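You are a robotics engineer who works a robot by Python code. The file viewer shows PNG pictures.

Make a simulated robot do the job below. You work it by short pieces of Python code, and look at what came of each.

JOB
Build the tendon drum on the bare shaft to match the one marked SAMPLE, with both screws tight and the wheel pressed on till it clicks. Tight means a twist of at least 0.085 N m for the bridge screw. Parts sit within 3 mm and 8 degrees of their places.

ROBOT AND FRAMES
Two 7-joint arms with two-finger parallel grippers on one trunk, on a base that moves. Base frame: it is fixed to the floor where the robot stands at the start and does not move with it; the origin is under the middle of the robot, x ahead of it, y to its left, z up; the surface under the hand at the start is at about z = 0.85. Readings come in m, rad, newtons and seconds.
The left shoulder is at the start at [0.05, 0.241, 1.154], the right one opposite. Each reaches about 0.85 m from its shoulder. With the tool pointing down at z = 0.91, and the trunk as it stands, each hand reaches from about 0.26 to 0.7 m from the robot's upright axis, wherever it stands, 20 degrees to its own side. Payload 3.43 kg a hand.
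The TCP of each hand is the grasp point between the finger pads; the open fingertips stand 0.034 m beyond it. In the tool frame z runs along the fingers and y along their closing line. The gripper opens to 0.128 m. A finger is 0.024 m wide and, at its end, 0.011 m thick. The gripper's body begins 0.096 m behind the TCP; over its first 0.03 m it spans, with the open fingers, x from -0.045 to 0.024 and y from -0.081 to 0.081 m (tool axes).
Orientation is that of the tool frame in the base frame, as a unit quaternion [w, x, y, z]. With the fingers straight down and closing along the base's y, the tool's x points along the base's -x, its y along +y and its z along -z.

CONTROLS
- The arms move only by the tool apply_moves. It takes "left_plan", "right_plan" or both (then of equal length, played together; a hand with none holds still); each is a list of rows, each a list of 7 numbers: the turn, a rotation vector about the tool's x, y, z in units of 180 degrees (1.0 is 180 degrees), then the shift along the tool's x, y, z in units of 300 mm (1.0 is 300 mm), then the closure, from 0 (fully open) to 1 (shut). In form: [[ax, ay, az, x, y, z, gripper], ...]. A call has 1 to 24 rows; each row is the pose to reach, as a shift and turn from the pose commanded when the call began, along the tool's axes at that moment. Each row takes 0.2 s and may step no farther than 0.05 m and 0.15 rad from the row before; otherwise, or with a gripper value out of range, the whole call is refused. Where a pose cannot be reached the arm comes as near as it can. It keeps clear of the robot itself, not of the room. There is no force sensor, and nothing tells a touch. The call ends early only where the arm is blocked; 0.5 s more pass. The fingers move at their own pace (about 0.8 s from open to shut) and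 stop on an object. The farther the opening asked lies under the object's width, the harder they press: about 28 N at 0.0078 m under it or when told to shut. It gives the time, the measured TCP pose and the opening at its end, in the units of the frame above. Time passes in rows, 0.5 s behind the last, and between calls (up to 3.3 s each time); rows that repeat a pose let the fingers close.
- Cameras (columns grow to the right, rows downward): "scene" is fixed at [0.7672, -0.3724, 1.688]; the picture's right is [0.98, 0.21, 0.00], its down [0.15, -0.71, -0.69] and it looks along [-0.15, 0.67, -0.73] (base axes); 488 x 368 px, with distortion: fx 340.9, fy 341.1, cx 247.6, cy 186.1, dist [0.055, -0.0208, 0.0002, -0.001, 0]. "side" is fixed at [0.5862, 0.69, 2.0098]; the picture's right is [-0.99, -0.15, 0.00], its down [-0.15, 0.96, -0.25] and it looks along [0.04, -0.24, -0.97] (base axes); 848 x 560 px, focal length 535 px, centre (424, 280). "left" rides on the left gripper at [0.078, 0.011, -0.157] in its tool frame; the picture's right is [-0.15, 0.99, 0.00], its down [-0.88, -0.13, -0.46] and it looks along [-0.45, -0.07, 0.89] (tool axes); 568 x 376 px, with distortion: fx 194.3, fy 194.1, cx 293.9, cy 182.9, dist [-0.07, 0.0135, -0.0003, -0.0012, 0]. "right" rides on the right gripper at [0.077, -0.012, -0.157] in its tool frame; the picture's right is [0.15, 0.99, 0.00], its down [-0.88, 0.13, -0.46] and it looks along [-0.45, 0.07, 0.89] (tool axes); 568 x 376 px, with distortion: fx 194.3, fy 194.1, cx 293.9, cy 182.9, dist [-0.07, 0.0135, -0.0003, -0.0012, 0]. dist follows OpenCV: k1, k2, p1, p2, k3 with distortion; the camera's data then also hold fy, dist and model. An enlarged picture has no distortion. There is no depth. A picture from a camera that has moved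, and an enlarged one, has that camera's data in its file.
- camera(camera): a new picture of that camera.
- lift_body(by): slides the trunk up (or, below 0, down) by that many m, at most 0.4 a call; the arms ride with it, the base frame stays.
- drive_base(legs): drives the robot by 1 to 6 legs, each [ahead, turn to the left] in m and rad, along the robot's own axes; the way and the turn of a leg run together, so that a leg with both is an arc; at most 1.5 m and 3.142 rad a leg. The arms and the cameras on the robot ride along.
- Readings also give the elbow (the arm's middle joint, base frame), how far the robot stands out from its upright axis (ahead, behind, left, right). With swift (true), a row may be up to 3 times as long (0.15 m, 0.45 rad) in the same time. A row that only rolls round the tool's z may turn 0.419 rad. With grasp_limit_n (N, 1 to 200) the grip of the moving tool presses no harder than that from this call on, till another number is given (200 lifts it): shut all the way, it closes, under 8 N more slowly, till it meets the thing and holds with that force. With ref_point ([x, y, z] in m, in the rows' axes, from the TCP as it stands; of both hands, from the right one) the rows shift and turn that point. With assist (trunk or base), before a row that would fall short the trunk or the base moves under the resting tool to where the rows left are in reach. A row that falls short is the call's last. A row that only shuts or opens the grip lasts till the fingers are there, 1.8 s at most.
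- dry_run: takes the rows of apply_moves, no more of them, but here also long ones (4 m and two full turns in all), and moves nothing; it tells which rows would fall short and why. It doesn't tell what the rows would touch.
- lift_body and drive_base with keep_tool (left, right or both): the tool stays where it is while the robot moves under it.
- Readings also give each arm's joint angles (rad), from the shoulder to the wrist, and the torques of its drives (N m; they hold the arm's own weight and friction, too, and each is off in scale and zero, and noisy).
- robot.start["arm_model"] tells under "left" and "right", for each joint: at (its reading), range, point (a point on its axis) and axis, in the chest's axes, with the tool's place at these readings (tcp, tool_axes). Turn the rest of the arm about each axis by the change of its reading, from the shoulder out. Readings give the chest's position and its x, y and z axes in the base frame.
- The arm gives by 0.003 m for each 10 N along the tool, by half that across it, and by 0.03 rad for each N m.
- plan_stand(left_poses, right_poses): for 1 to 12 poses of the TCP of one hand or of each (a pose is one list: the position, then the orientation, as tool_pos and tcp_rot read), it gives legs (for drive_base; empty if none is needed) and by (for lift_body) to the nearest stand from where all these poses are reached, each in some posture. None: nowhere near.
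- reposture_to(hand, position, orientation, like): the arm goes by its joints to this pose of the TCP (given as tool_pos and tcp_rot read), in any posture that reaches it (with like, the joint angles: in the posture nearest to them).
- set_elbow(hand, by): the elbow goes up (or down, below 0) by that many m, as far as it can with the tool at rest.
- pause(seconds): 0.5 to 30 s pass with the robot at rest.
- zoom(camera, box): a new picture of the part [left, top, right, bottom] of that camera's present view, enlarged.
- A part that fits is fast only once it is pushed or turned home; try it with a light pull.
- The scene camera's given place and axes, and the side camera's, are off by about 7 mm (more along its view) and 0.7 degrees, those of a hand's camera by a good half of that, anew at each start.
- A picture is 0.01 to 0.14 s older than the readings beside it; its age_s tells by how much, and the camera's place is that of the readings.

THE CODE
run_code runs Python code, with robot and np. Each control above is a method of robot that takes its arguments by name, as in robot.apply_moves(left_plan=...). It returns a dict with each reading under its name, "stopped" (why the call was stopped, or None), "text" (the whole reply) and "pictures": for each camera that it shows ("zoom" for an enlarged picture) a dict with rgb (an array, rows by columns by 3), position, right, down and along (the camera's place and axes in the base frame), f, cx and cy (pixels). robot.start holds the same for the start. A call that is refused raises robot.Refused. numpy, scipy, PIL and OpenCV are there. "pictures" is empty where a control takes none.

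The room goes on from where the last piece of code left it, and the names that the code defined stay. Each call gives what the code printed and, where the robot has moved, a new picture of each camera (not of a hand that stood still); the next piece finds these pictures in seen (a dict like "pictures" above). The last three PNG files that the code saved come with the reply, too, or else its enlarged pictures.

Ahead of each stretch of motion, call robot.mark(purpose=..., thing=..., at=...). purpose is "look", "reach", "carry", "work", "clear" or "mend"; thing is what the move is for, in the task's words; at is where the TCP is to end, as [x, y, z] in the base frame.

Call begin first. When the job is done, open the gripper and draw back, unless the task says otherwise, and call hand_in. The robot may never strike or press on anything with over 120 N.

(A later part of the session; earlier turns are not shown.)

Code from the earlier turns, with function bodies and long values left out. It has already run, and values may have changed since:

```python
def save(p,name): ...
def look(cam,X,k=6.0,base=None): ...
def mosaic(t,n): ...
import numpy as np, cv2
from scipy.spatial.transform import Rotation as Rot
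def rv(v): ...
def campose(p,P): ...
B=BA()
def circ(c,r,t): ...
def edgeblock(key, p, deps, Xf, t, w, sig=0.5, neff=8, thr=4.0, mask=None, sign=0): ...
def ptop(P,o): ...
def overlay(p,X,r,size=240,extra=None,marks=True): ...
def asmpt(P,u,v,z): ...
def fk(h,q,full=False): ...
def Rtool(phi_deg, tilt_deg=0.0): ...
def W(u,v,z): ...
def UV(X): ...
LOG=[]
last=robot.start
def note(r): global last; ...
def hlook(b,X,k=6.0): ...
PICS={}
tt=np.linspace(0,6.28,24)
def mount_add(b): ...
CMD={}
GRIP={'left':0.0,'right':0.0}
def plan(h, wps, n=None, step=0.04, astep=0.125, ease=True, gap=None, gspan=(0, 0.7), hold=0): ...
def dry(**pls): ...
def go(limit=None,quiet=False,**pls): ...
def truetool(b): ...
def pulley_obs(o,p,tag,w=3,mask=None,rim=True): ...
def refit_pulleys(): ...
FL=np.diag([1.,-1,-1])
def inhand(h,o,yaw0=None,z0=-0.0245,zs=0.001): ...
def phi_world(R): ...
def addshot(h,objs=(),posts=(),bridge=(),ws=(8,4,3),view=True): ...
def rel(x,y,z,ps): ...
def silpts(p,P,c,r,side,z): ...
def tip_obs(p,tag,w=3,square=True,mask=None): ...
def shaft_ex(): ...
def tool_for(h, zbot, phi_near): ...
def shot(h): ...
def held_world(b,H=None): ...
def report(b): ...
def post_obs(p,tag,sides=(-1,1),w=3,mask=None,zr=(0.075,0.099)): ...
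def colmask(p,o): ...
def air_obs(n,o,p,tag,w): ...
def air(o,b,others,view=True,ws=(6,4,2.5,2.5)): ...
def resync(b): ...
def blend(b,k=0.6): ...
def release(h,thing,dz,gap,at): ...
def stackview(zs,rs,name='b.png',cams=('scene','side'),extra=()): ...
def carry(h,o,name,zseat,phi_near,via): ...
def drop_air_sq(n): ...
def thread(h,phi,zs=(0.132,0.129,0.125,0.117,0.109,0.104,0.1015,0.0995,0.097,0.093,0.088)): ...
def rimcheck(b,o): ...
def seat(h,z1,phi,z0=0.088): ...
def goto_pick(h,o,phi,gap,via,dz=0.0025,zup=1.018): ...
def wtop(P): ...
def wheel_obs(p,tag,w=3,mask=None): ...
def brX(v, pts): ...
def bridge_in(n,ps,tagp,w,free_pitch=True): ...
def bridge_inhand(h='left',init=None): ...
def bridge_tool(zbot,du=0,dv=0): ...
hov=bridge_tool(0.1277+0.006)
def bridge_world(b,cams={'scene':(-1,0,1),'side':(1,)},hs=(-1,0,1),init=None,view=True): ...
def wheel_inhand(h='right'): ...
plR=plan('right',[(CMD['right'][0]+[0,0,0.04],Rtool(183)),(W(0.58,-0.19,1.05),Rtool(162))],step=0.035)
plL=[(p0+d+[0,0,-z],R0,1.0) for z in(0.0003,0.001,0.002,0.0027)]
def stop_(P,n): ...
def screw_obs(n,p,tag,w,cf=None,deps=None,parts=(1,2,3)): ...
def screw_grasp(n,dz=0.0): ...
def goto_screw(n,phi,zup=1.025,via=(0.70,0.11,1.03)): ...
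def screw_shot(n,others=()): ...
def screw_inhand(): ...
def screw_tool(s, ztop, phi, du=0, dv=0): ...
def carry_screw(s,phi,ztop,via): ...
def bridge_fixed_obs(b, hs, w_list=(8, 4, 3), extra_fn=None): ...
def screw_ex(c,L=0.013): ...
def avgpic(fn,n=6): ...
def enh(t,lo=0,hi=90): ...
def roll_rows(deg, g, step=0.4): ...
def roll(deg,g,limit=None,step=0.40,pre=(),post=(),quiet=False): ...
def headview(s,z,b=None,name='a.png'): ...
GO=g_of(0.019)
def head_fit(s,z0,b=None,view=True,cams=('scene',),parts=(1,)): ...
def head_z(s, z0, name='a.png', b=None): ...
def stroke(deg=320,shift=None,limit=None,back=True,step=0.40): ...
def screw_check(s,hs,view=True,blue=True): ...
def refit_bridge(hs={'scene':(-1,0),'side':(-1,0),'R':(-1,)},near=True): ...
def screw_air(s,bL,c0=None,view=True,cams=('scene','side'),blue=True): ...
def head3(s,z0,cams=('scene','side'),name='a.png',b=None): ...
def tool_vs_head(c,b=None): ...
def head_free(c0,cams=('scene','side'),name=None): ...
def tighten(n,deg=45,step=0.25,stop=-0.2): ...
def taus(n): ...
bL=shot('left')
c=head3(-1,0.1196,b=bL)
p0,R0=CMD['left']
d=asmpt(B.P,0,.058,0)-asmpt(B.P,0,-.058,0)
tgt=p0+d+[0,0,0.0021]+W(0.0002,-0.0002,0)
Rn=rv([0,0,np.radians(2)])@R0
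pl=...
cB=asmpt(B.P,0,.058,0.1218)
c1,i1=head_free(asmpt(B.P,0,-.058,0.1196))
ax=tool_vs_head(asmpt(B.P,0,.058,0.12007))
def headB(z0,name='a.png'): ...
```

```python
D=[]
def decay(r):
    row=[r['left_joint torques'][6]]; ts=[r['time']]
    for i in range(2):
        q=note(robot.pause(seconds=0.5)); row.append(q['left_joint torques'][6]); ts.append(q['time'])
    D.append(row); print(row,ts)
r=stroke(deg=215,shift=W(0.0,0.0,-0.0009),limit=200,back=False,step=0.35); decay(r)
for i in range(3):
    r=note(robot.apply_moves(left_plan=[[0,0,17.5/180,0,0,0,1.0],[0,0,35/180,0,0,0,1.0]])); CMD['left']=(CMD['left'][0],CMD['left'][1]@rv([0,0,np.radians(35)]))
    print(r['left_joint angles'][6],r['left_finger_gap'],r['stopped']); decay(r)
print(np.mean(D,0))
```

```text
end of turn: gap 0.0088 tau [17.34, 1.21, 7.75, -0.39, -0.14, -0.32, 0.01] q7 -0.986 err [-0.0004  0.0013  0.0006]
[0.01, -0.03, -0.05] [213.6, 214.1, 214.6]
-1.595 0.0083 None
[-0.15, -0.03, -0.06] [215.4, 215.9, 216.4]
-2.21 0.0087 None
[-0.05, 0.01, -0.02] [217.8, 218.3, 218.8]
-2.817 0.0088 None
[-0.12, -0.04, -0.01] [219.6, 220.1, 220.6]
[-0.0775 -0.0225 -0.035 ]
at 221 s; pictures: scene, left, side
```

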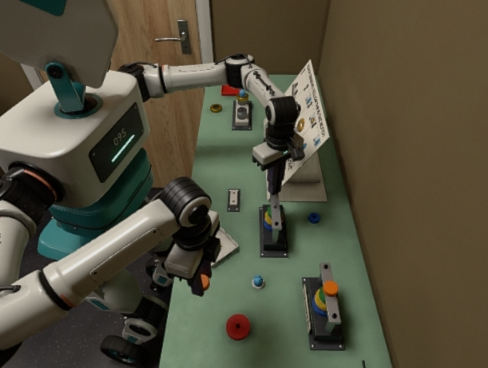

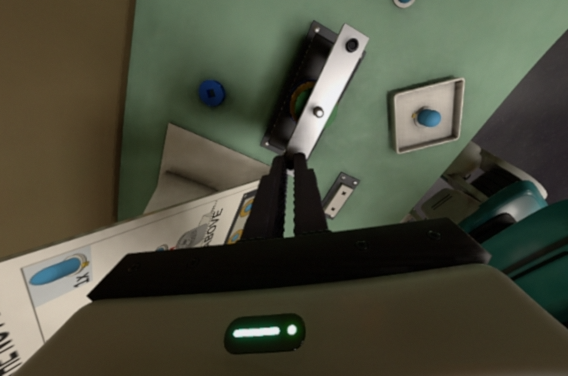

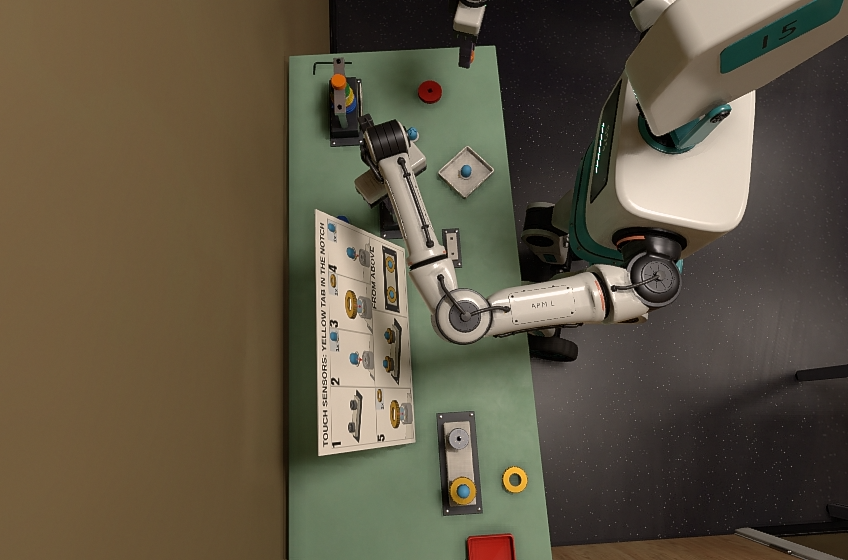

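```python
def wrench(h,r,base):
    q=np.array(r[h+'_joint angles']); p,R,pts,axs=fk(h,q,True); tip=p+R[:,2]*0.03
    J=np.cross(axs,tip-pts); Rc=np.array(r['chest axes']).T
    d=np.array(r[h+'_joint torques'])-base; w=1/np.array([.6,.6,.4,.4,.1,.1,1e3])
    F=np.linalg.lstsq(J*w[:,None],d*w,rcond=None)[0]; return UV(Rc@F)   # force that the hand exerts
base=np.mean([l['left_joint torques'] for l in LOG[-2:]],0); z0=last['left_tool_pos'][2]
p0,R0=CMD['left']; robot.mark(purpose='work',thing='first bridge screw',at=(p0+[0,0,0.007]).tolist())
r=go(left=[(p0+[0,0,z],R0,1.0) for z in(0.002,0.0045,0.007)])
print('base',base,'force',wrench('left',r,base),'rise',r['left_tool_pos'][2]-z0)
free=np.array([14.2,1.2,6.1,-0.2,0,-0.05,-0.04]); print('vs free',wrench('left',r,free))
r=go(left=[(p0+[0,0,0.002],R0,1.0),(p0+[0,0,0.002],R0,GO)],quiet=True); print(r['left_finger_gap'])
```

```text
t 221.4 stopped None
left uvz [0.7484 0.1216 0.9988] phi 304.52 zaxis [-0.0061 -0.0055 -1.    ] gap 0.0087 
   q [1.635, 0.469, -1.41, 1.477, 1.618, -1.761, -2.817] tau [20.64, 1.8, 9.83, 0.31, 0.14, -0.75, -0.1]
   err [-0.001   0.0002 -0.0063] [-0.0082  0.0011 -0.0091]
base [13.535  0.985  4.98   0.595  0.035 -0.18  -0.025] force [-0.8153  2.0551 16.5854] rise 9.999999999998899e-05
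vs free [-1.2399  2.4325 14.233 ]
0.0187
at 223 s; pictures: scene, left, side
```

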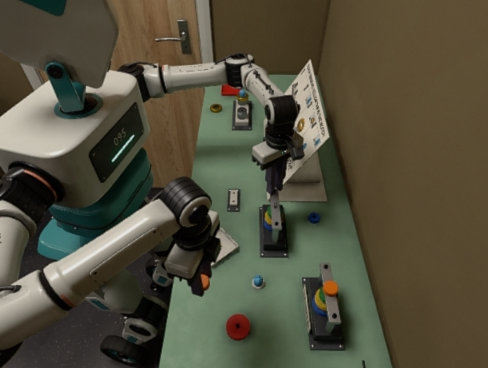

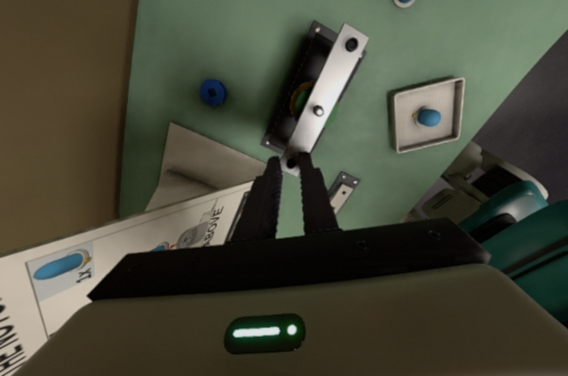

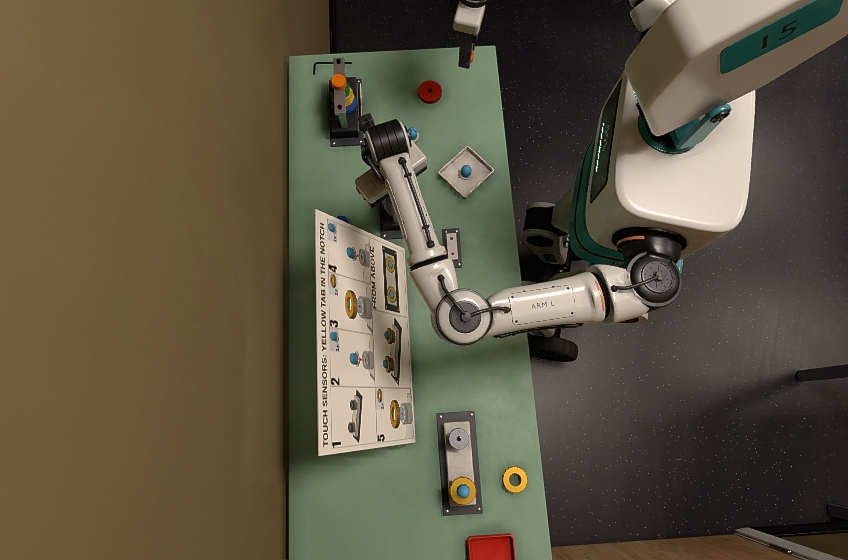

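```python
print({k:(np.round(v,4) if not isinstance(v,dict) else v) for k,v in B.P.items() if np.size(v)<8 and not k.startswith(('s','b','c'))})
print(CMD,GRIP)
print(last['text'])
```

```text
{'zt': array([0.8483]), 'ph': array([0.0117]), 'orange': array([ 0.5695, -0.082 ,  0.    ,  0.02  ]), 'redL': array([ 0.6847, -0.073 ,  0.6399,  0.0288]), 'white': array([0.5169, 0.3846, 0.2586, 0.0169]), 'yellow': array([0.5928, 0.415 , 1.2249, 0.0259]), 'redS': array([0.5121, 0.5135, 0.8625, 0.0209]), 'green': array([ 0.9016,  0.1997, -0.1529,  0.0208]), 'oh': array([0.02]), 'hole': array([0.0105]), 'asm': array([0.7192, 0.222 , 0.2161]), 'post': array([0.1039, 0.058 , 0.0079]), 'tip': array([0.1277, 0.004 ]), 'fing': array([0.034 , 0.0117, 0.0642]), 'held_green': array([-0.0002,  0.0001, -0.0232,  2.7769]), 'held_blueL': array([-0.    ,  0.    , -0.0247, -1.0726]), 'ptop': array([0.0076, 0.0038]), 'air1': array([0.718 , 0.2214, 0.9975, 1.7941]), 'air2': array([0.7204, 0.2225, 0.9628, 1.7882]), 'air3': array([0.7195, 0.2224, 0.9455, 1.7855]), 'held_redS': array([ 0.    ,  0.    , -0.0241,  3.6613]), 'air4': array([0.7197, 0.2207, 0.9936, 6.5046]), 'held_yellow': array([ 0.0011, -0.    , -0.0242,  3.7159]), 'air5': array([0.7192, 0.2225, 0.9952, 6.4983]), 'held_white': array([ 0.0002, -0.    , -0.0235, -2.606 ]), 'air6': array([0.7194, 0.2223, 0.9931, 0.2106]), 'air7': array([0.7192, 0.2219, 0.9942, 0.2169]), 'wdim': array([0.0158, 0.0159, 0.0139, 0.0021]), 'held_br': array([ 0.0003, -0.    , -0.0261,  0.0039, -0.0035]), 'held_w': array([-0.0006,  0.0001, -0.0209]), 'held_s': array([ 0.0002, -0.0001, -0.0299]), 'hd': array([0.12]), 'hs_': array([ 0.0005,  0.    , -0.0301])}
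{'left': (array([0.7063, 0.2782, 1.0001]), array([[ 0.723 , -0.6909,  0.    ],
       [-0.6909, -0.723 ,  0.    ],
       [ 0.    ,  0.    , -1.    ]])), 'right': (array([ 0.6072, -0.0621,  1.05  ]), array([[-0.9951,  0.0993,  0.    ],
       [ 0.0993,  0.9951,  0.    ],
       [ 0.    ,  0.    , -1.    ]]))} {'left': 0.8515625, 'right': np.float64(1.0)}
time: 222.5
left_tool_pos: [0.7041, 0.2782, 1.0008]
left_tcp_rot: [0.002, 0.93, -0.369, 0.002]
left_finger_gap: 0.0187
left_joint angles: [1.637, 0.471, -1.408, 1.485, 1.613, -1.763, -2.812]
left_joint torques: [13.83, 1.11, 5.86, 0.69, -0.01, -0.05, -0.03]
left_elbow: [0.5522, 0.5322, 1.1778]
right_tool_pos: [0.6062, -0.0623, 1.0505]
right_tcp_rot: [0.001, 0.049, 0.999, 0.002]
right_finger_gap: 0.0312
right_joint angles: [2.011, 0.859, -1.707, 1.848, -1.241, 1.679, -2.117]
right_joint torques: [12.31, -1.0, 5.89, -2.09, 0.06, -0.08, 0.14]
right_elbow: [0.4118, -0.2906, 1.2472]
left joints allow a turn about the tool's z of: [0.175, -5.76]
trunk travel left (down, up): [-0.327, 0.074]
robot x, y, heading: [0.1921, 0.1882, -0.06]
stands out: [0.579, 0.28, 0.431, 0.528]
chest position: [0.1924, 0.1879, 1.1568]
chest axes: [[0.998, -0.0629, 0.0], [0.0629, 0.998, 0.0], [0.0, 0.0, 1.0]]
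at 223 s; pictures: none, as the robot has not moved
```

```python
ps=robot.camera(camera='scene')['pictures']['scene']; pd=robot.camera(camera='side')['pictures']['side']
from PIL import Image
Image.fromarray(ps['rgb']).resize((976,736)).save('s1.png'); Image.fromarray(pd['rgb']).save('s2.png')
bR=shot('right'); Image.fromarray(bR['rgb']).resize((1136,752)).save('s3.png')
```

```text
at 223 s; pictures: s1.png, s2.png, s3.png
```

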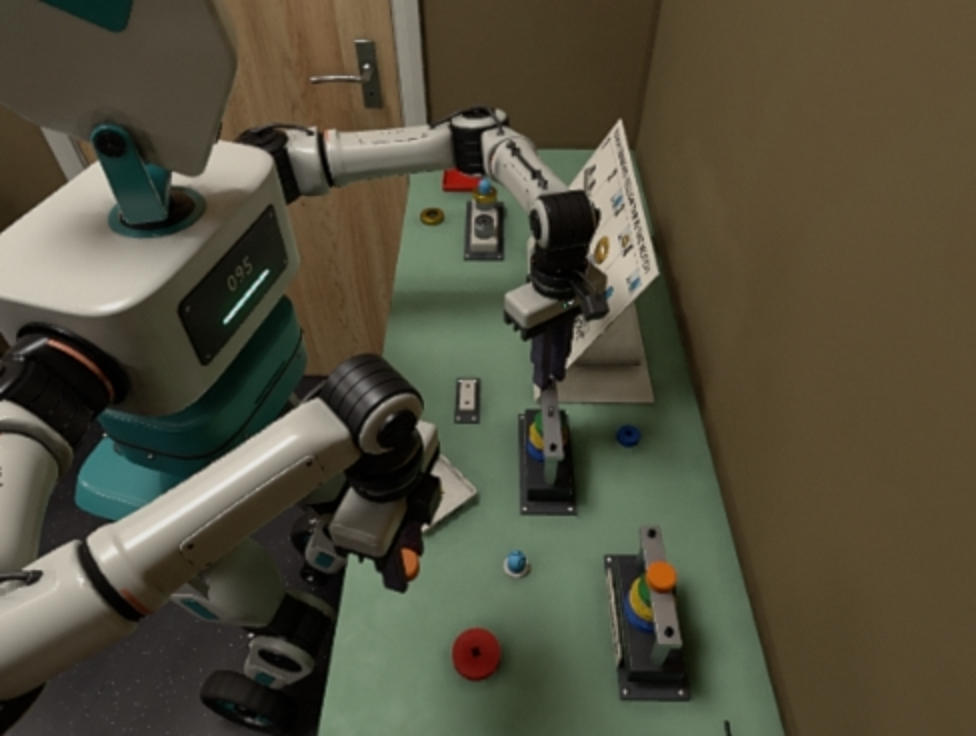

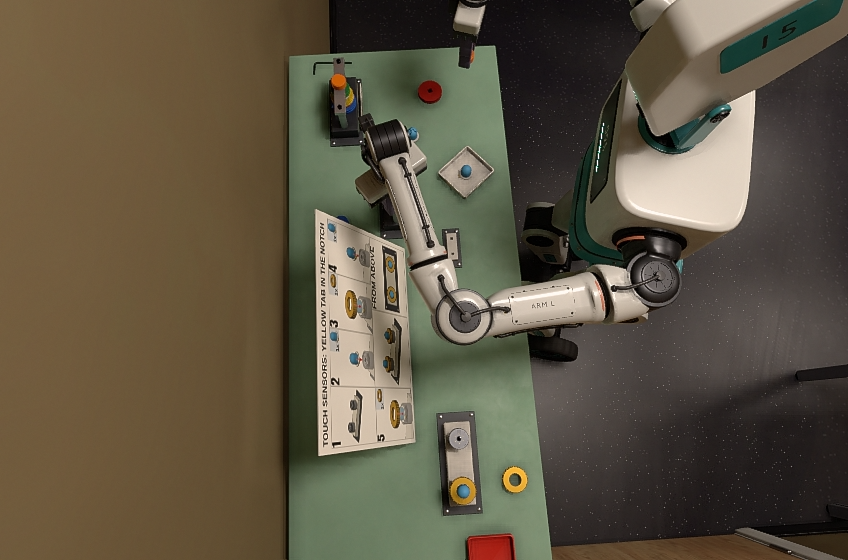

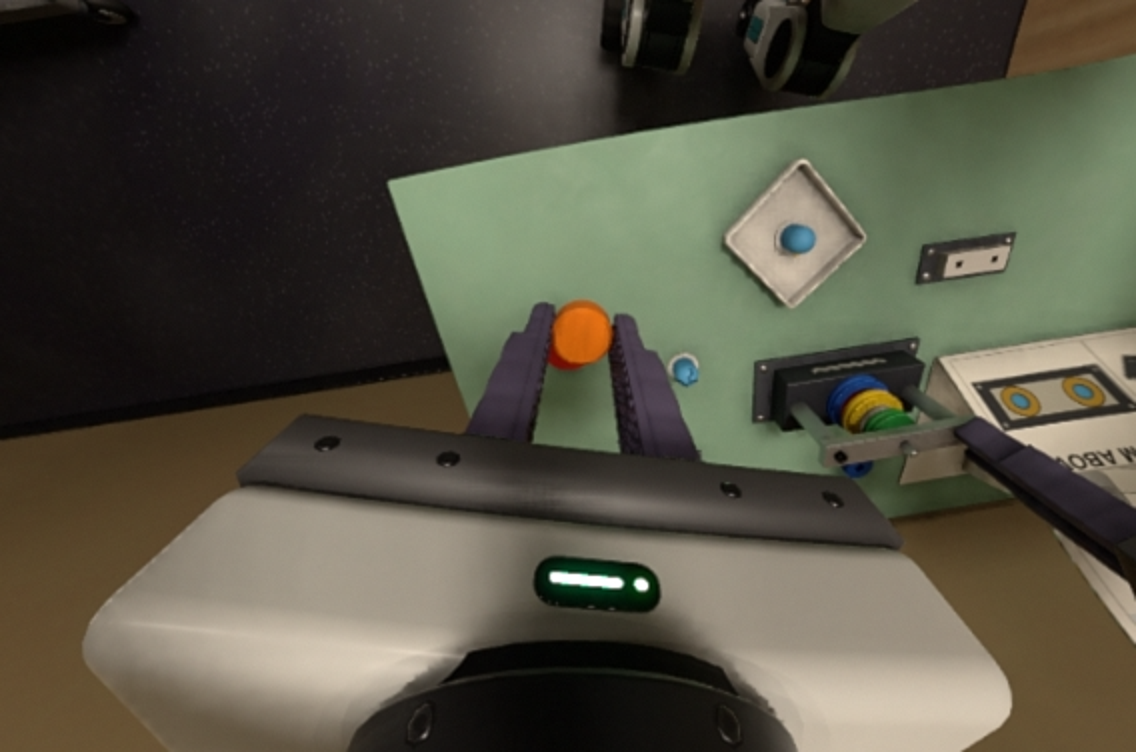

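```python
t0=wheel_inhand('right')
tipX=asmpt(B.P,0,0,0.1277)
p1=avgpic(lambda:look('scene',tipX),3)
smp=W(0.860,-0.176,0.8483+0.128)
p2=avgpic(lambda:look('scene',smp),3); p3=avgpic(lambda:look('side',smp),3)
p4=hlook(bR,tipX)
ts=[t0,overlay(p1,tipX,0.025,500)[0],overlay(p2,smp,0.03,500)[0],overlay(p3,smp,0.03,500)[0],overlay(p4,tipX,0.025,500)[0]]
save(mosaic(ts,3),'a.png')
Rw=Rtool(185)
def wpose(ztop,R=None):
    R=Rw if R is None else R
    return asmpt(B.P,0,0,ztop)-R@(FL@B.P['held_w'])
pL,RL=CMD['left']
plL=plan('left',[(pL+[0,0,0.03],RL),(W(0.70,0.18,1.055),RL),(W(0.58,0.34,1.06),RL)])
hov=wpose(0.152)
plR=plan('right',[(W(0.66,-0.07,1.05),Rtool(173)),(hov+[0,0,0.006]+W(-0.008,-0.012,0),Rtool(184)),(hov,Rw)],n=len(plL)+2)
print(len(plL),len(plR),UV(hov))
for a,b in zip(plL+[plL[-1]]*5,plR): print(UV(a[0]),UV(b[0]),round(np.linalg.norm(a[0]-b[0]),3))
N=len(plR); dry(left=plL+[plL[-1]]*(N-len(plL)),right=plR)
```

```text
wheel in hand [ -0.8309   0.1032 -21.401 ] [0.0001 0.0001 0.0003] {('iw', 1): (0.34, 29), ('iw', 2): (0.25, 20), ('iw', 3): (0.25, 20)}
Traceback (most recent call last):
  File "code102", line 8, in <module>
    save(mosaic(ts,3),'a.png')
    ~~~~^^^^^^^^^^^^^^^^^^^^^^
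  File "code1", line 6, in save
    Image.fromarray(p['rgb'] if isinstance(p,dict) else p).save(name)
    ~~~~~~~~~~~~~~~^^^^^^^^^^^^^^^^^^^^^^^^^^^^^^^^^^^^^^^
TypeError: Cannot handle this data type: (1, 1, 3), <f8
at 223 s; pictures: 773_zoom.png, 774_zoom.png, 775_zoom.png
```

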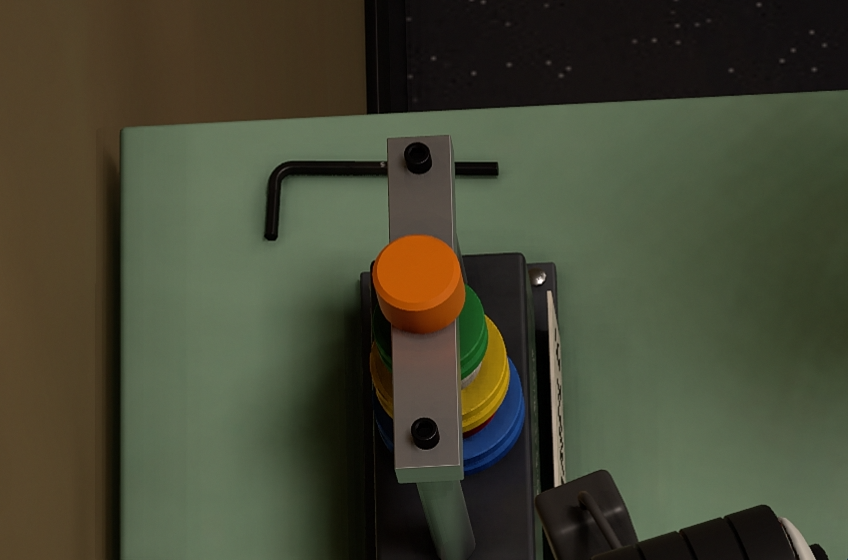

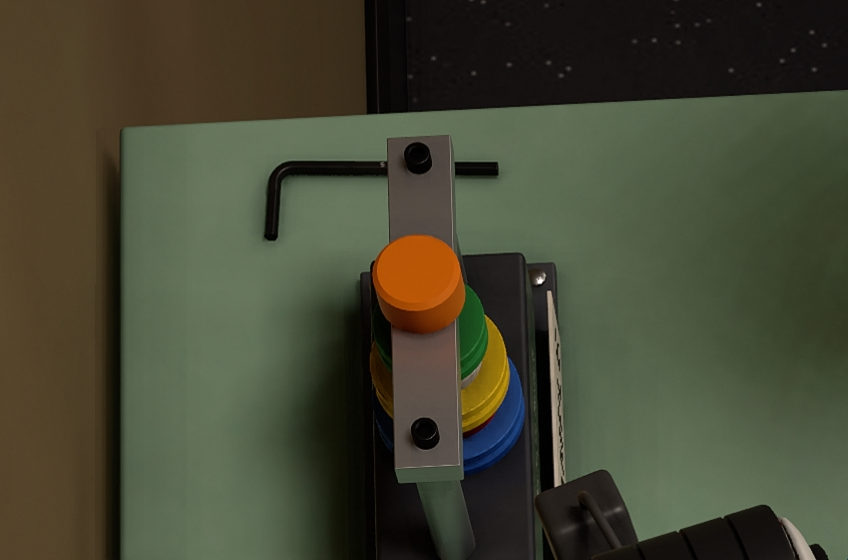

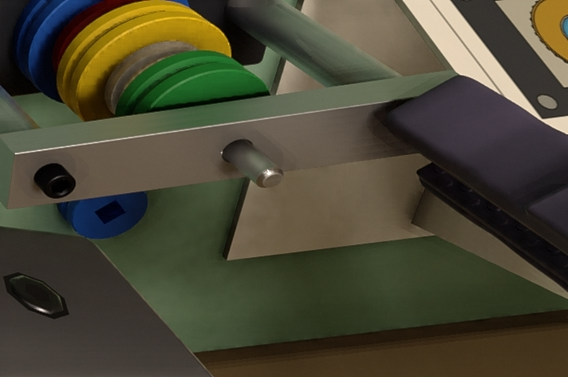

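```python
headB(0.1196)
Rw=Rtool(185)
def wpose(ztop,R=None):
    R=Rw if R is None else R
    return asmpt(B.P,0,0,ztop)-R@(FL@B.P['held_w'])
pL,RL=CMD['left']
plL=plan('left',[(pL+[0,0,0.03],RL),(W(0.70,0.18,1.055),RL),(W(0.58,0.34,1.06),RL)])
hov=wpose(0.152)
plR=plan('right',[(W(0.66,-0.07,1.05),Rtool(173)),(hov+[0,0,0.006]+W(-0.008,-0.012,0),Rtool(184)),(hov,Rw)],n=len(plL)+2)
print(len(plL),len(plR),UV(hov))
for a,b in zip(plL+[plL[-1]]*5,plR): print(UV(a[0]),UV(b[0]),round(np.linalg.norm(a[0]-b[0]),3))
N=len(plR); dry(left=plL+[plL[-1]]*(N-len(plL)),right=plR)
```

```text
head B top [119.6018] {('hz',): (0.16, 10)}
11 13 [0.7491 0.0638 1.0217]
[0.7494 0.1214 1.0141] [ 0.5854 -0.1819  1.05  ] 0.347
[0.7486 0.1222 1.0337] [ 0.5969 -0.1647  1.05  ] 0.325
[0.7304 0.1436 1.0474] [ 0.6121 -0.1419  1.05  ] 0.309
[0.7039 0.1752 1.0546] [ 0.6274 -0.119   1.05  ] 0.304
[0.6831 0.2012 1.0563] [ 0.6426 -0.0961  1.05  ] 0.3
[0.6627 0.2273 1.0577] [ 0.6578 -0.0733  1.05  ] 0.301
[0.6423 0.2539 1.0587] [ 0.673  -0.0505  1.0493] 0.306
[0.6221 0.2811 1.0594] [ 0.6883 -0.0276  1.0467] 0.316
[0.602  0.3088 1.0598] [ 0.7035 -0.0047  1.0426] 0.33
[0.587 0.33  1.06 ] [0.7186 0.018  1.0373] 0.339
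[0.58 0.34 1.06] [0.7334 0.0402 1.0312] 0.338
[0.58 0.34 1.06] [0.7443 0.0564 1.0257] 0.329
[0.58 0.34 1.06] [0.7491 0.0638 1.0217] 0.326
13 rows: every row is in reach
at 223 s; pictures: scene, side, a.png
```

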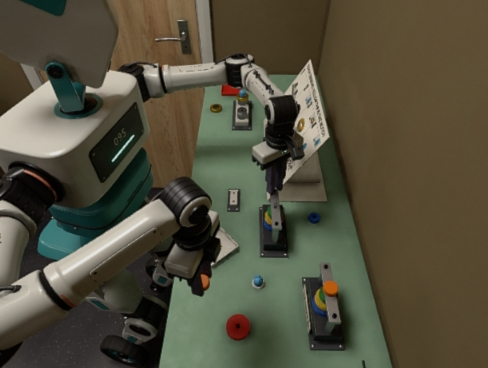

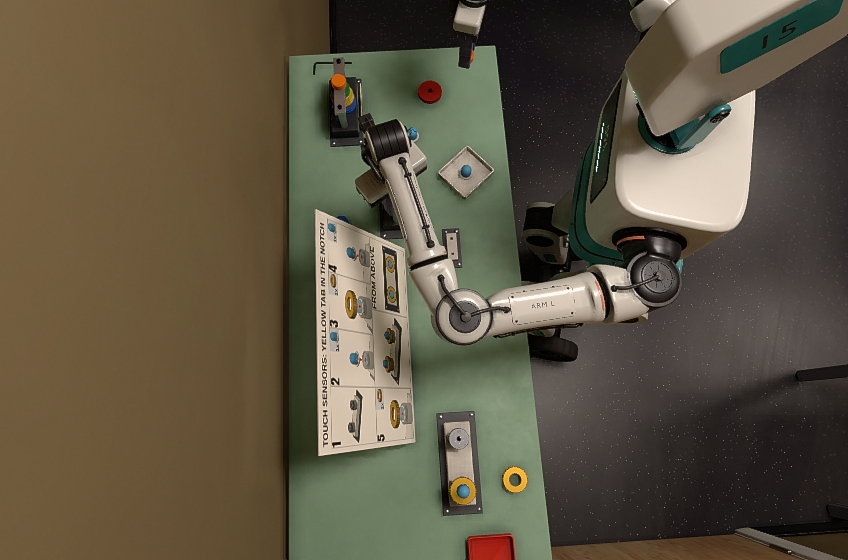

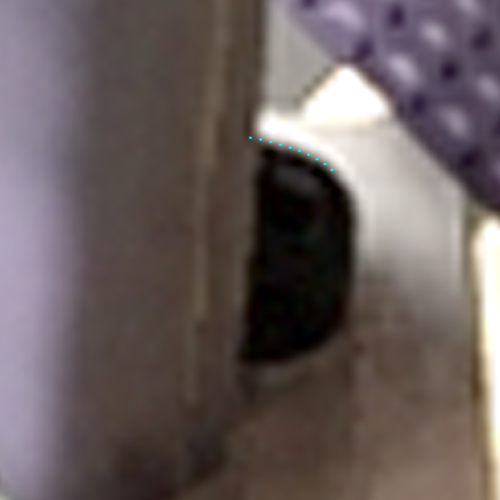

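```python
robot.mark(purpose='clear',thing='bridge screw',at=list(map(float,plL[-1][0])))
r=go(left=plL)
cA,imA=head_free(asmpt(B.P,0,-.058,0.1196)); cB,imB=head_free(asmpt(B.P,0,.058,0.1196))
print('A',(UV(cA-asmpt(B.P,0,-.058,0))*1000).round(2),'B',(UV(cB-asmpt(B.P,0,.058,0))*1000).round(2))
tipX=asmpt(B.P,0,0,0.1277)
u8=lambda x:np.clip(x,0,255).astype(np.uint8)
ims=imA+imB+[overlay(avgpic(lambda:look(k,tipX),3),tipX,0.014,380,extra=circ(tipX,.004,tt))[0] for k in('scene','side')]
save(mosaic([u8(i) for i in ims],3),'a.png')
```

```text
t 225.2 stopped None
left uvz [0.578  0.3413 1.0607] phi 304.42 zaxis [ 0.0011 -0.0055 -1.    ] gap 0.0187 
   q [1.815, 1.292, -1.237, 2.344, 2.035, -1.911, -2.69] tau [6.23, -0.6, 3.42, -2.25, 0.02, -0.17, 0.02]
   err [-0.002   0.0013  0.0007] [-0.0022  0.0052 -0.0073]
[0.75   0.0058 0.1194] {('sa', 'scene'): (0.32, 25), ('sa', 'side'): (0.33, 25)}
[0.75   0.1217 0.1196] {('sa', 'scene'): (0.34, 25), ('sa', 'side'): (0.21, 25)}
A [ -0.05   0.01 119.42] B [  0.14  -0.06 119.55]
at 225 s; pictures: scene, left, side, a.png
```

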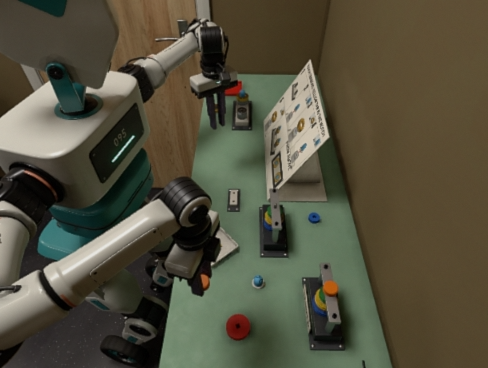

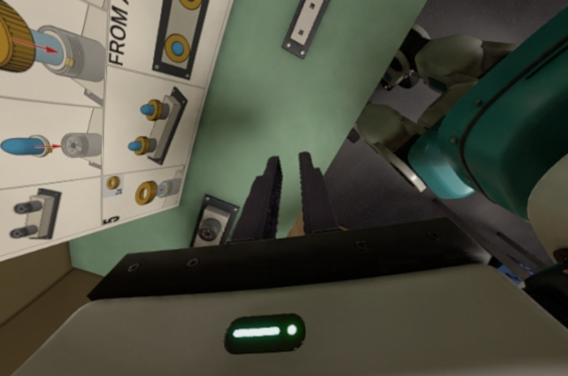

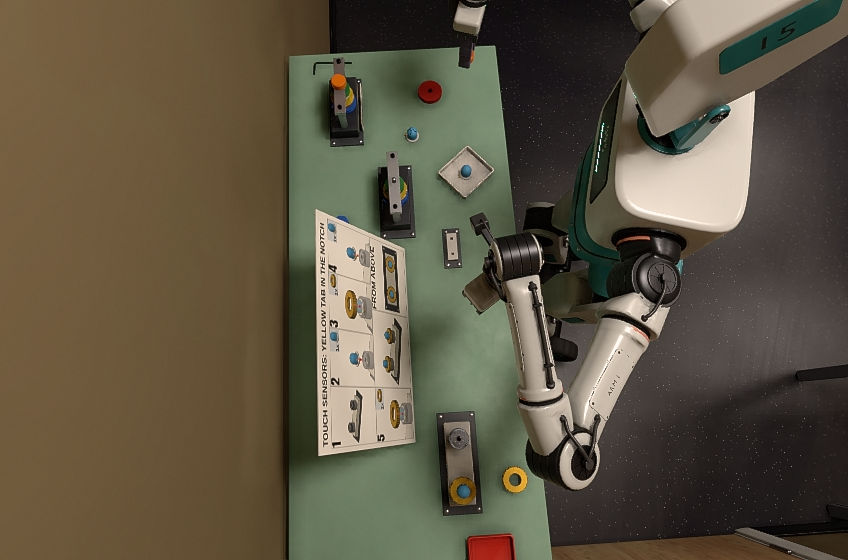

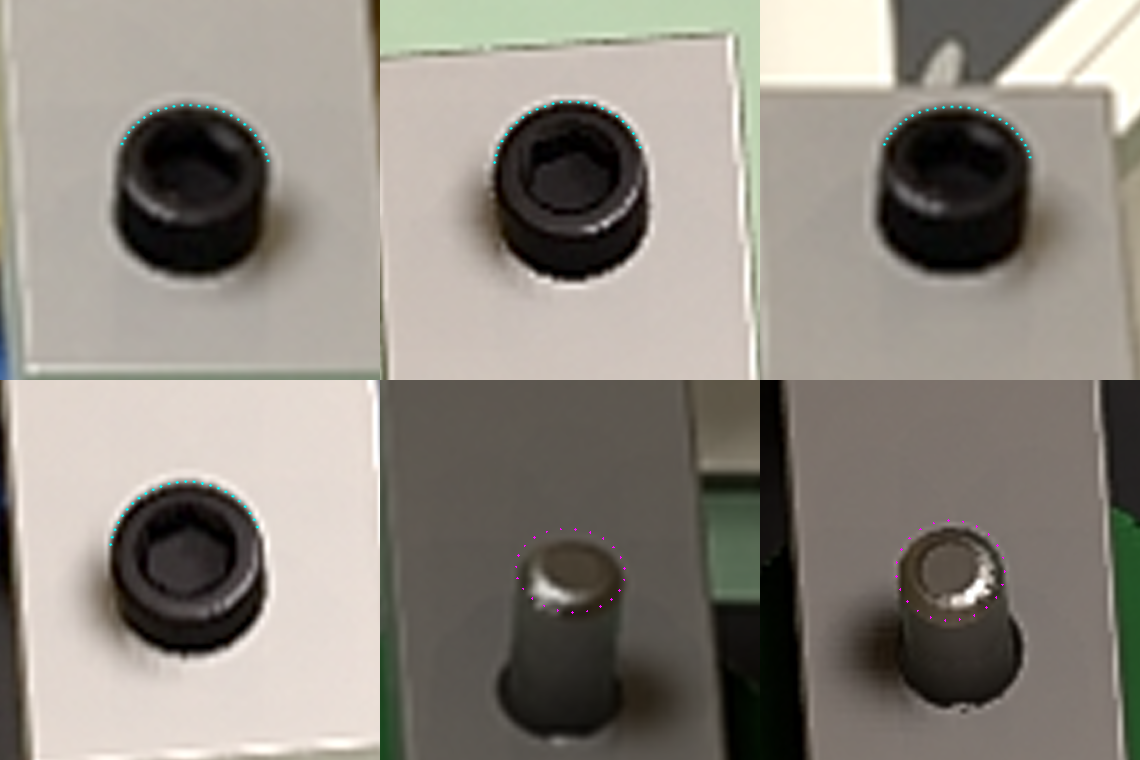

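```python
def wheel_free(c0,cams=('scene','side'),n_avg=3):
    n='wf'; B.add(n,c0,[.003,.003,.003]); c=np.array(c0); D=B.P['wdim']; X=c-[0,0,.008]
    ps={k:avgpic(lambda:look(k,X),n_avg) for k in cams}
    for w in(12,8,5,3):
        keys=[]
        for tag,p in ps.items():
            oc,_=campose(p,B.P); a=np.arctan2(c[1]-oc[1],c[0]-oc[0])
            k=('wf',tag,0); keys.append(k); edgeblock(k,p,[n],lambda P,t:circ(P[n]-[0,0,D[3]],D[1],t),a+np.linspace(-1.4,1.4,25),w,sig=0.5,thr=6)
            k=('wf',tag,1); keys.append(k); edgeblock(k,p,[n],lambda P,t:circ(P[n]-[0,0,D[0]],D[1],t),a+np.pi+np.linspace(-1.2,1.2,25),w,sig=0.7,thr=6)
        keys=[k for k in keys if k in B.blocks]; B.solve(4,free=[n],only=keys)
    c=B.P[n].copy(); print('wheel top',UV(c)-[0,0,B.P['zt'][0]],B.rms(lambda k:k in keys))
    for k in keys: B.blocks.pop(k,None)
    return c,[u8(overlay(p,X,0.026,500)[0]) for p in ps.values()]
cS,imS=wheel_free(W(0.860,-0.176,0.8483+0.1324))
sA,_=head_free(W(0.860,-0.176-.058,0.8483+0.1196)); sB,_=head_free(W(0.860,-0.176+.058,0.8483+0.1196))
save(mosaic(imS,2),'a.png')
plR=plan('right',[(W(0.66,-0.07,1.05),Rtool(173)),(hov+[0,0,0.006]+W(-0.008,-0.012,0),Rtool(184)),(hov,Rw)],n=12)
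robot.mark(purpose='carry',thing='wheel',at=list(map(float,hov)))
r=go(right=plR)
```

```text
wheel top [ 0.86   -0.1762  0.1316] {('wf', 'scene', 0): (0.56, 24), ('wf', 'scene', 1): (1.43, 22), ('wf', 'side', 0): (1.28, 24), ('wf', 'side', 1): (1.18, 25)}
[ 0.86   -0.2342  0.1196] {('sa', 'scene'): (0.35, 25), ('sa', 'side'): (0.43, 25)}
[ 0.86   -0.1182  0.1196] {('sa', 'scene'): (0.34, 25), ('sa', 'side'): (0.31, 25)}
t 228.0 stopped None
right uvz [0.7474 0.0635 1.0215] phi 184.84 zaxis [-0.0001 -0.002  -1.    ] gap 0.0312 
   q [1.833, -0.15, -1.67, 0.852, -1.286, 1.639, -2.506] tau [16.05, 2.86, 4.29, -1.4, 0.04, -0.16, 0.18]
   err [-0.0018 -0.0003 -0.0002] [0.002  0.0003 0.0029]
at 228 s; pictures: scene, right, side, a.png
```

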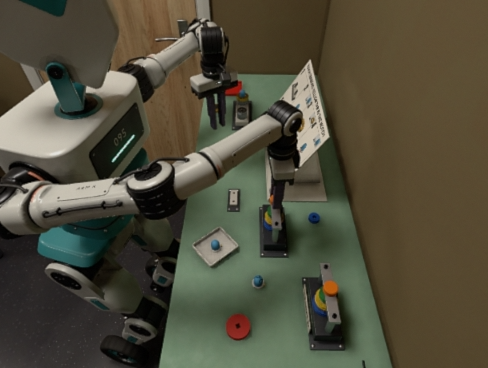

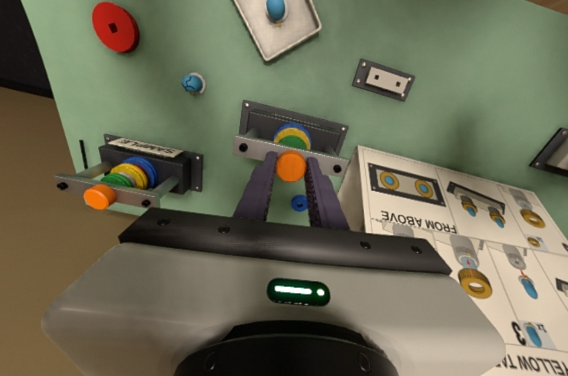

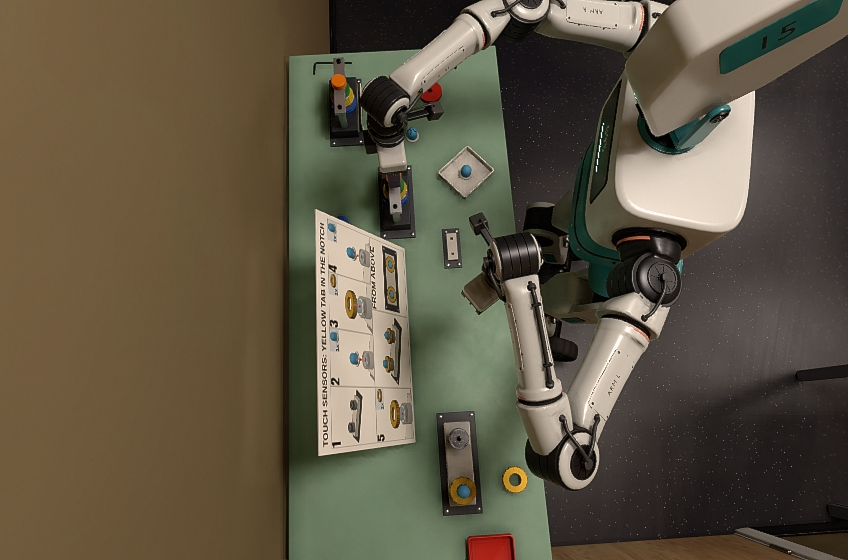

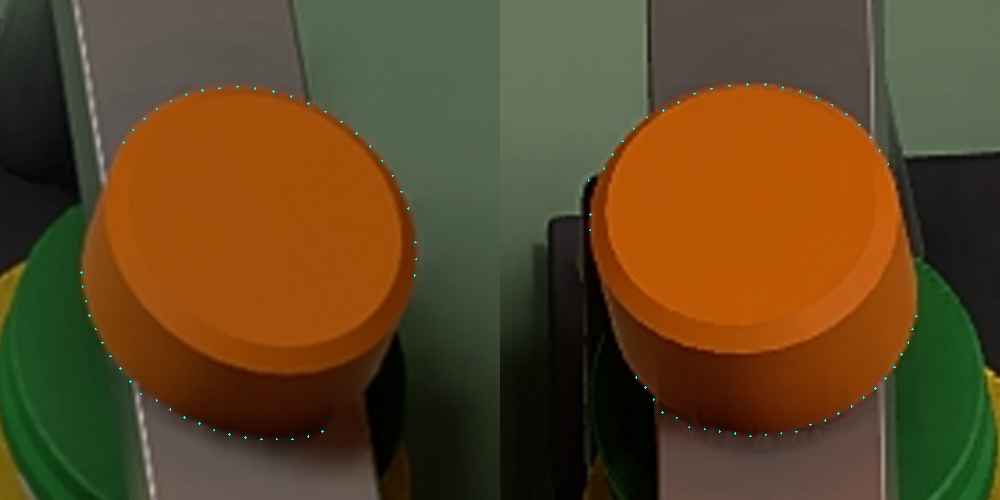

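```python
def rshot(objs=('blueS','redL'),name='a.png'):
    global bR
    b=shot('right'); mount_add(b); s=b['shot']; bR=b
    hs={'A':cA,'B':cB,'sA':sA,'sB':sB}; ps={k:hlook(b,c-[0,0,.003]) for k,c in hs.items()}
    for o in objs: PICS[o,s]=hlook(b,ptop(B.P,o))
    for i,w in enumerate((10,6,4,3)):
        for o in objs: pulley_obs(o,PICS[o,s],s,w=w)
        for k,c in hs.items():
            p=ps[k]; oc,_=campose(p,B.P); a=np.arctan2(c[1]-oc[1],c[0]-oc[0])
            edgeblock(('hh',k,s),p,[],(lambda c:lambda P,t:circ(c-[0,0,.0005],.0049,t))(c),a+np.linspace(-1.4,1.4,21),w,sig=0.5,thr=6,sign=1)
        B.solve(3,free=[s])
    print(s,B.P[s],B.rms(lambda k:k[-1]==s))
    pt,Rt=truetool(b); print('cam-implied minus CMD',UV(pt-CMD['right'][0]),Rot.from_matrix(CMD['right'][1].T@Rt).as_rotvec(),' reading',UV(b['tcp']-CMD['right'][0]))
    t0=wheel_inhand('right'); wc=pt+Rt@(FL@B.P['held_w']); print('wheel top - axis (mm)',(UV(wc-asmpt(B.P,0,0,0))*1000).round(2),'tool z',UV(Rt[:,2]))
    ims=[u8(overlay(ps[k],hs[k]-[0,0,.003],0.012,380)[0]) for k in hs]+[cv2.resize(u8(t0),(380,380))]
    ims+=[u8(overlay(avgpic(lambda:look('scene',wc),3),wc-[0,0,.015],0.03,380,extra=np.vstack([circ(wc-[0,0,.0021],.0159,tt),circ(wc-[0,0,.0158],.0159,tt)]))[0])]
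    save(mosaic(ims,3),name); return b,wc
b,wc=rshot()
tau0=np.mean([robot.camera(camera='right').get('right_joint torques',last['right_joint torques']) for _ in range(4)],axis=0); print(tau0)
```

```text
shot72 [-0.      0.0028  0.0001 -0.0006  0.0007 -0.0005] {('sq', 'blueS', 'shot72'): (0.65, 28), ('rim', 'blueS', 'shot72'): (0.75, 27), ('sq', 'redL', 'shot72'): (0.41, 28), ('rim', 'redL', 'shot72'): (0.36, 30), ('hh', 'A', 'shot72'): (0.31, 21), ('hh', 'B', 'shot72'): (0.41, 21), ('hh', 'sA', 'shot72'): (0.74, 21), ('hh', 'sB', 'shot72'): (0.59, 21)}
cam-implied minus CMD [-0.0004 -0.0006 -0.0003] [0.0011 0.0024 0.0024]  reading [-0.0018 -0.0003 -0.0002]
wheel in hand [ -0.8752   0.1206 -21.4184] [0.0001 0.0001 0.0003] {('iw', 1): (0.4, 29), ('iw', 2): (0.24, 20), ('iw', 3): (0.21, 20)}
wheel top - axis (mm) [ -0.41  -0.61 151.71] tool z [-0.0023 -0.0013 -1.    ]
[16.05  2.86  4.29 -1.4   0.04 -0.16  0.18]
at 228 s; pictures: a.png
```

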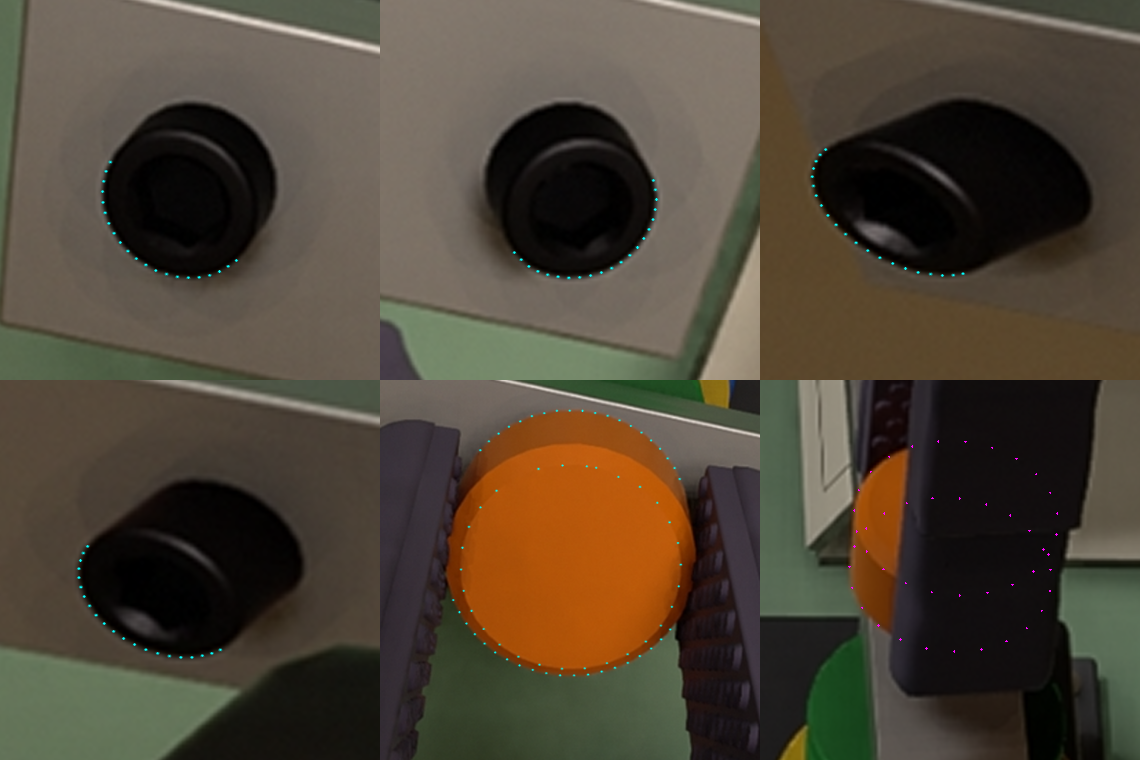

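```python
blend(b,0.9); tauR0=np.array(last['right_joint torques'])
pl=[(wpose(z),Rw,1.0) for z in(0.1475,0.1445,0.142,0.1395,0.137)]
robot.mark(purpose='carry',thing='wheel',at=list(map(float,pl[-1][0])))
r=go(right=pl,limit=200)
print('force',wrench('right',r,tauR0))
b,wc=rshot()
```

```text
t 229.3 stopped None
right uvz [0.7477 0.0636 1.0092] phi 184.84 zaxis [-0.0001 -0.002  -1.    ] gap 0.0308 
   q [1.812, -0.147, -1.681, 0.867, -1.297, 1.616, -2.496] tau [15.5, 2.62, 4.54, -1.43, 0.08, -0.16, 0.19]
   err [-0.0014 -0.0002  0.0025] [0.002  0.0003 0.0029]
force [-0.1101  0.1922 -0.3979]
shot73 [-0.001   0.0019 -0.0014 -0.0007  0.0003 -0.0008] {('sq', 'blueS', 'shot73'): (0.45, 28), ('rim', 'blueS', 'shot73'): (0.59, 28), ('sq', 'redL', 'shot73'): (0.35, 28), ('rim', 'redL', 'shot73'): (0.34, 22), ('hh', 'A', 'shot73'): (0.36, 21), ('hh', 'B', 'shot73'): (0.34, 21), ('hh', 'sA', 'shot73'): (0.73, 21), ('hh', 'sB', 'shot73'): (0.67, 21)}
cam-implied minus CMD [-0.      0.0003  0.0013] [0.0008 0.0028 0.002 ]  reading [-0.0014 -0.0002  0.0025]
wheel in hand [ -0.7403   0.0895 -21.1774] [0.0001 0.0001 0.0003] {('iw', 1): (0.29, 28), ('iw', 2): (0.26, 19), ('iw', 3): (0.95, 20)}
wheel top - axis (mm) [ -0.22   0.29 138.53] tool z [-0.0027 -0.001  -1.    ]
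at 229 s; pictures: scene, right, side, a.png
```

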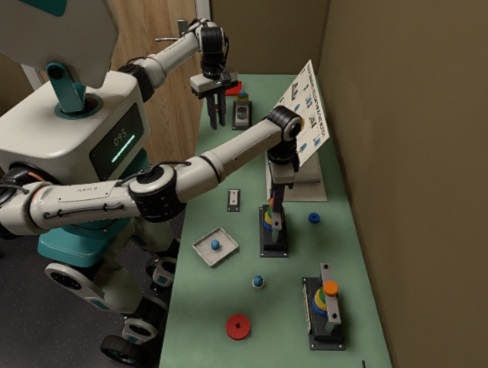

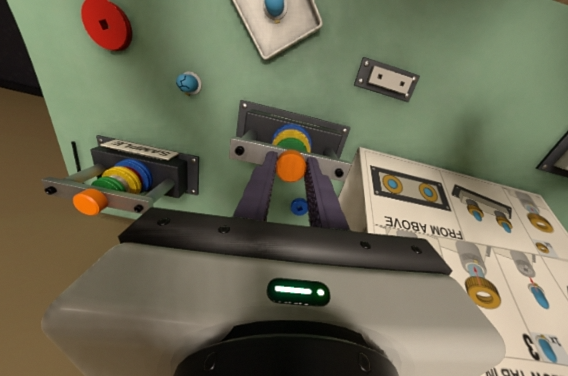

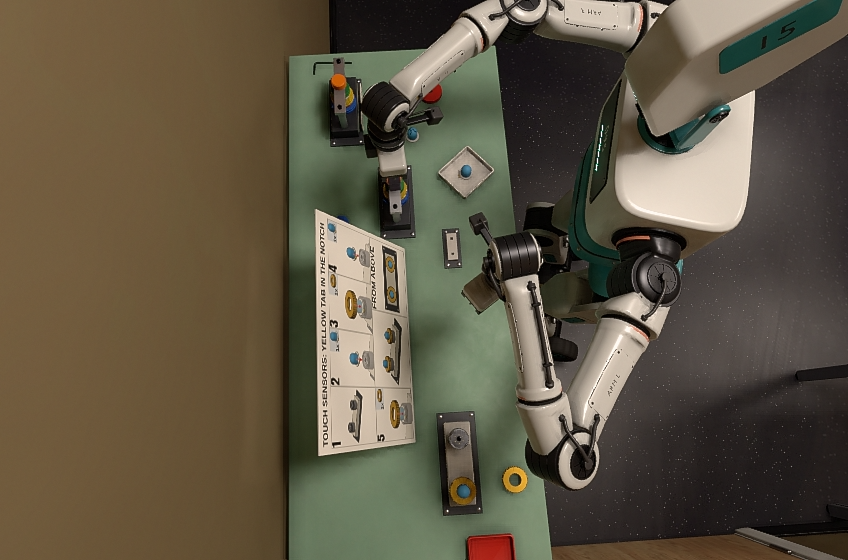

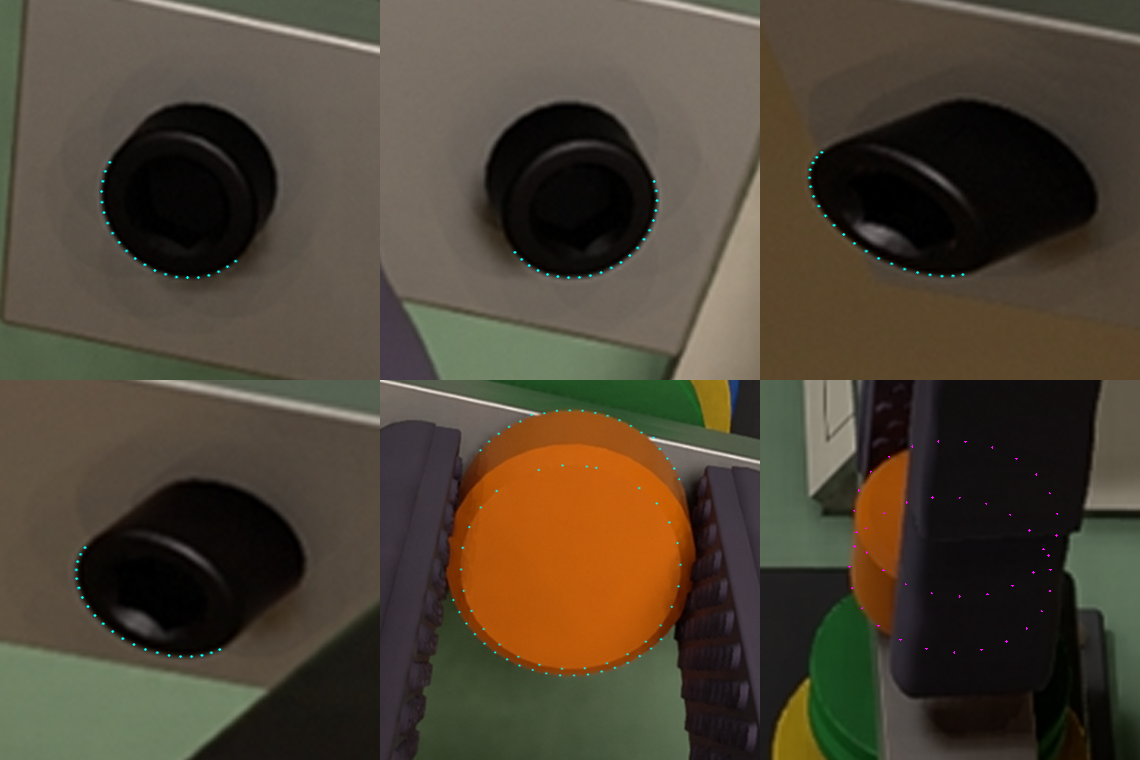

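```python
pl=[(wpose(z),Rw,1.0) for z in(0.134,0.131,0.128,0.125,0.122)]
robot.mark(purpose='work',thing='wheel',at=list(map(float,wpose(0.1316))))
r=go(right=pl)
print('force',wrench('right',r,tauR0))
b,wc=rshot()
```

```text
t 230.4 stopped None
right uvz [0.749  0.0632 1.003 ] phi 184.95 zaxis [ 0.006  -0.0004 -1.    ] gap 0.0308 
   q [1.799, -0.143, -1.686, 0.876, -1.306, 1.602, -2.492] tau [7.32, -0.32, 1.1, 0.19, 0.29, -0.77, 0.24]
   err [-0.0003 -0.0006  0.0116] [ 0.0009 -0.0059  0.0009]
force [  1.0937   2.4582 -18.226 ]
shot74 [-0.0003  0.0036 -0.0006  0.0007  0.0011  0.001 ] {('sq', 'blueS', 'shot74'): (0.53, 28), ('rim', 'blueS', 'shot74'): (0.66, 27), ('sq', 'redL', 'shot74'): (0.35, 28), ('rim', 'redL', 'shot74'): (0.33, 20), ('hh', 'A', 'shot74'): (0.34, 21), ('hh', 'B', 'shot74'): (0.53, 21), ('hh', 'sA', 'shot74'): (0.84, 21), ('hh', 'sB', 'shot74'): (0.61, 21)}
cam-implied minus CMD [-0.0002 -0.0001  0.0103] [ 0.0001 -0.0026  0.0026]  reading [-0.0003 -0.0006  0.0116]
wheel in hand [ -0.6831   0.1017 -21.0471] [0.0001 0.0001 0.0003] {('iw', 1): (0.3, 27), ('iw', 2): (0.23, 19), ('iw', 3): (0.34, 19)}
wheel top - axis (mm) [ -0.22  -0.09 132.46] tool z [ 0.0026  0.0002 -1.    ]
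at 230 s; pictures: scene, right, side, a.png
```

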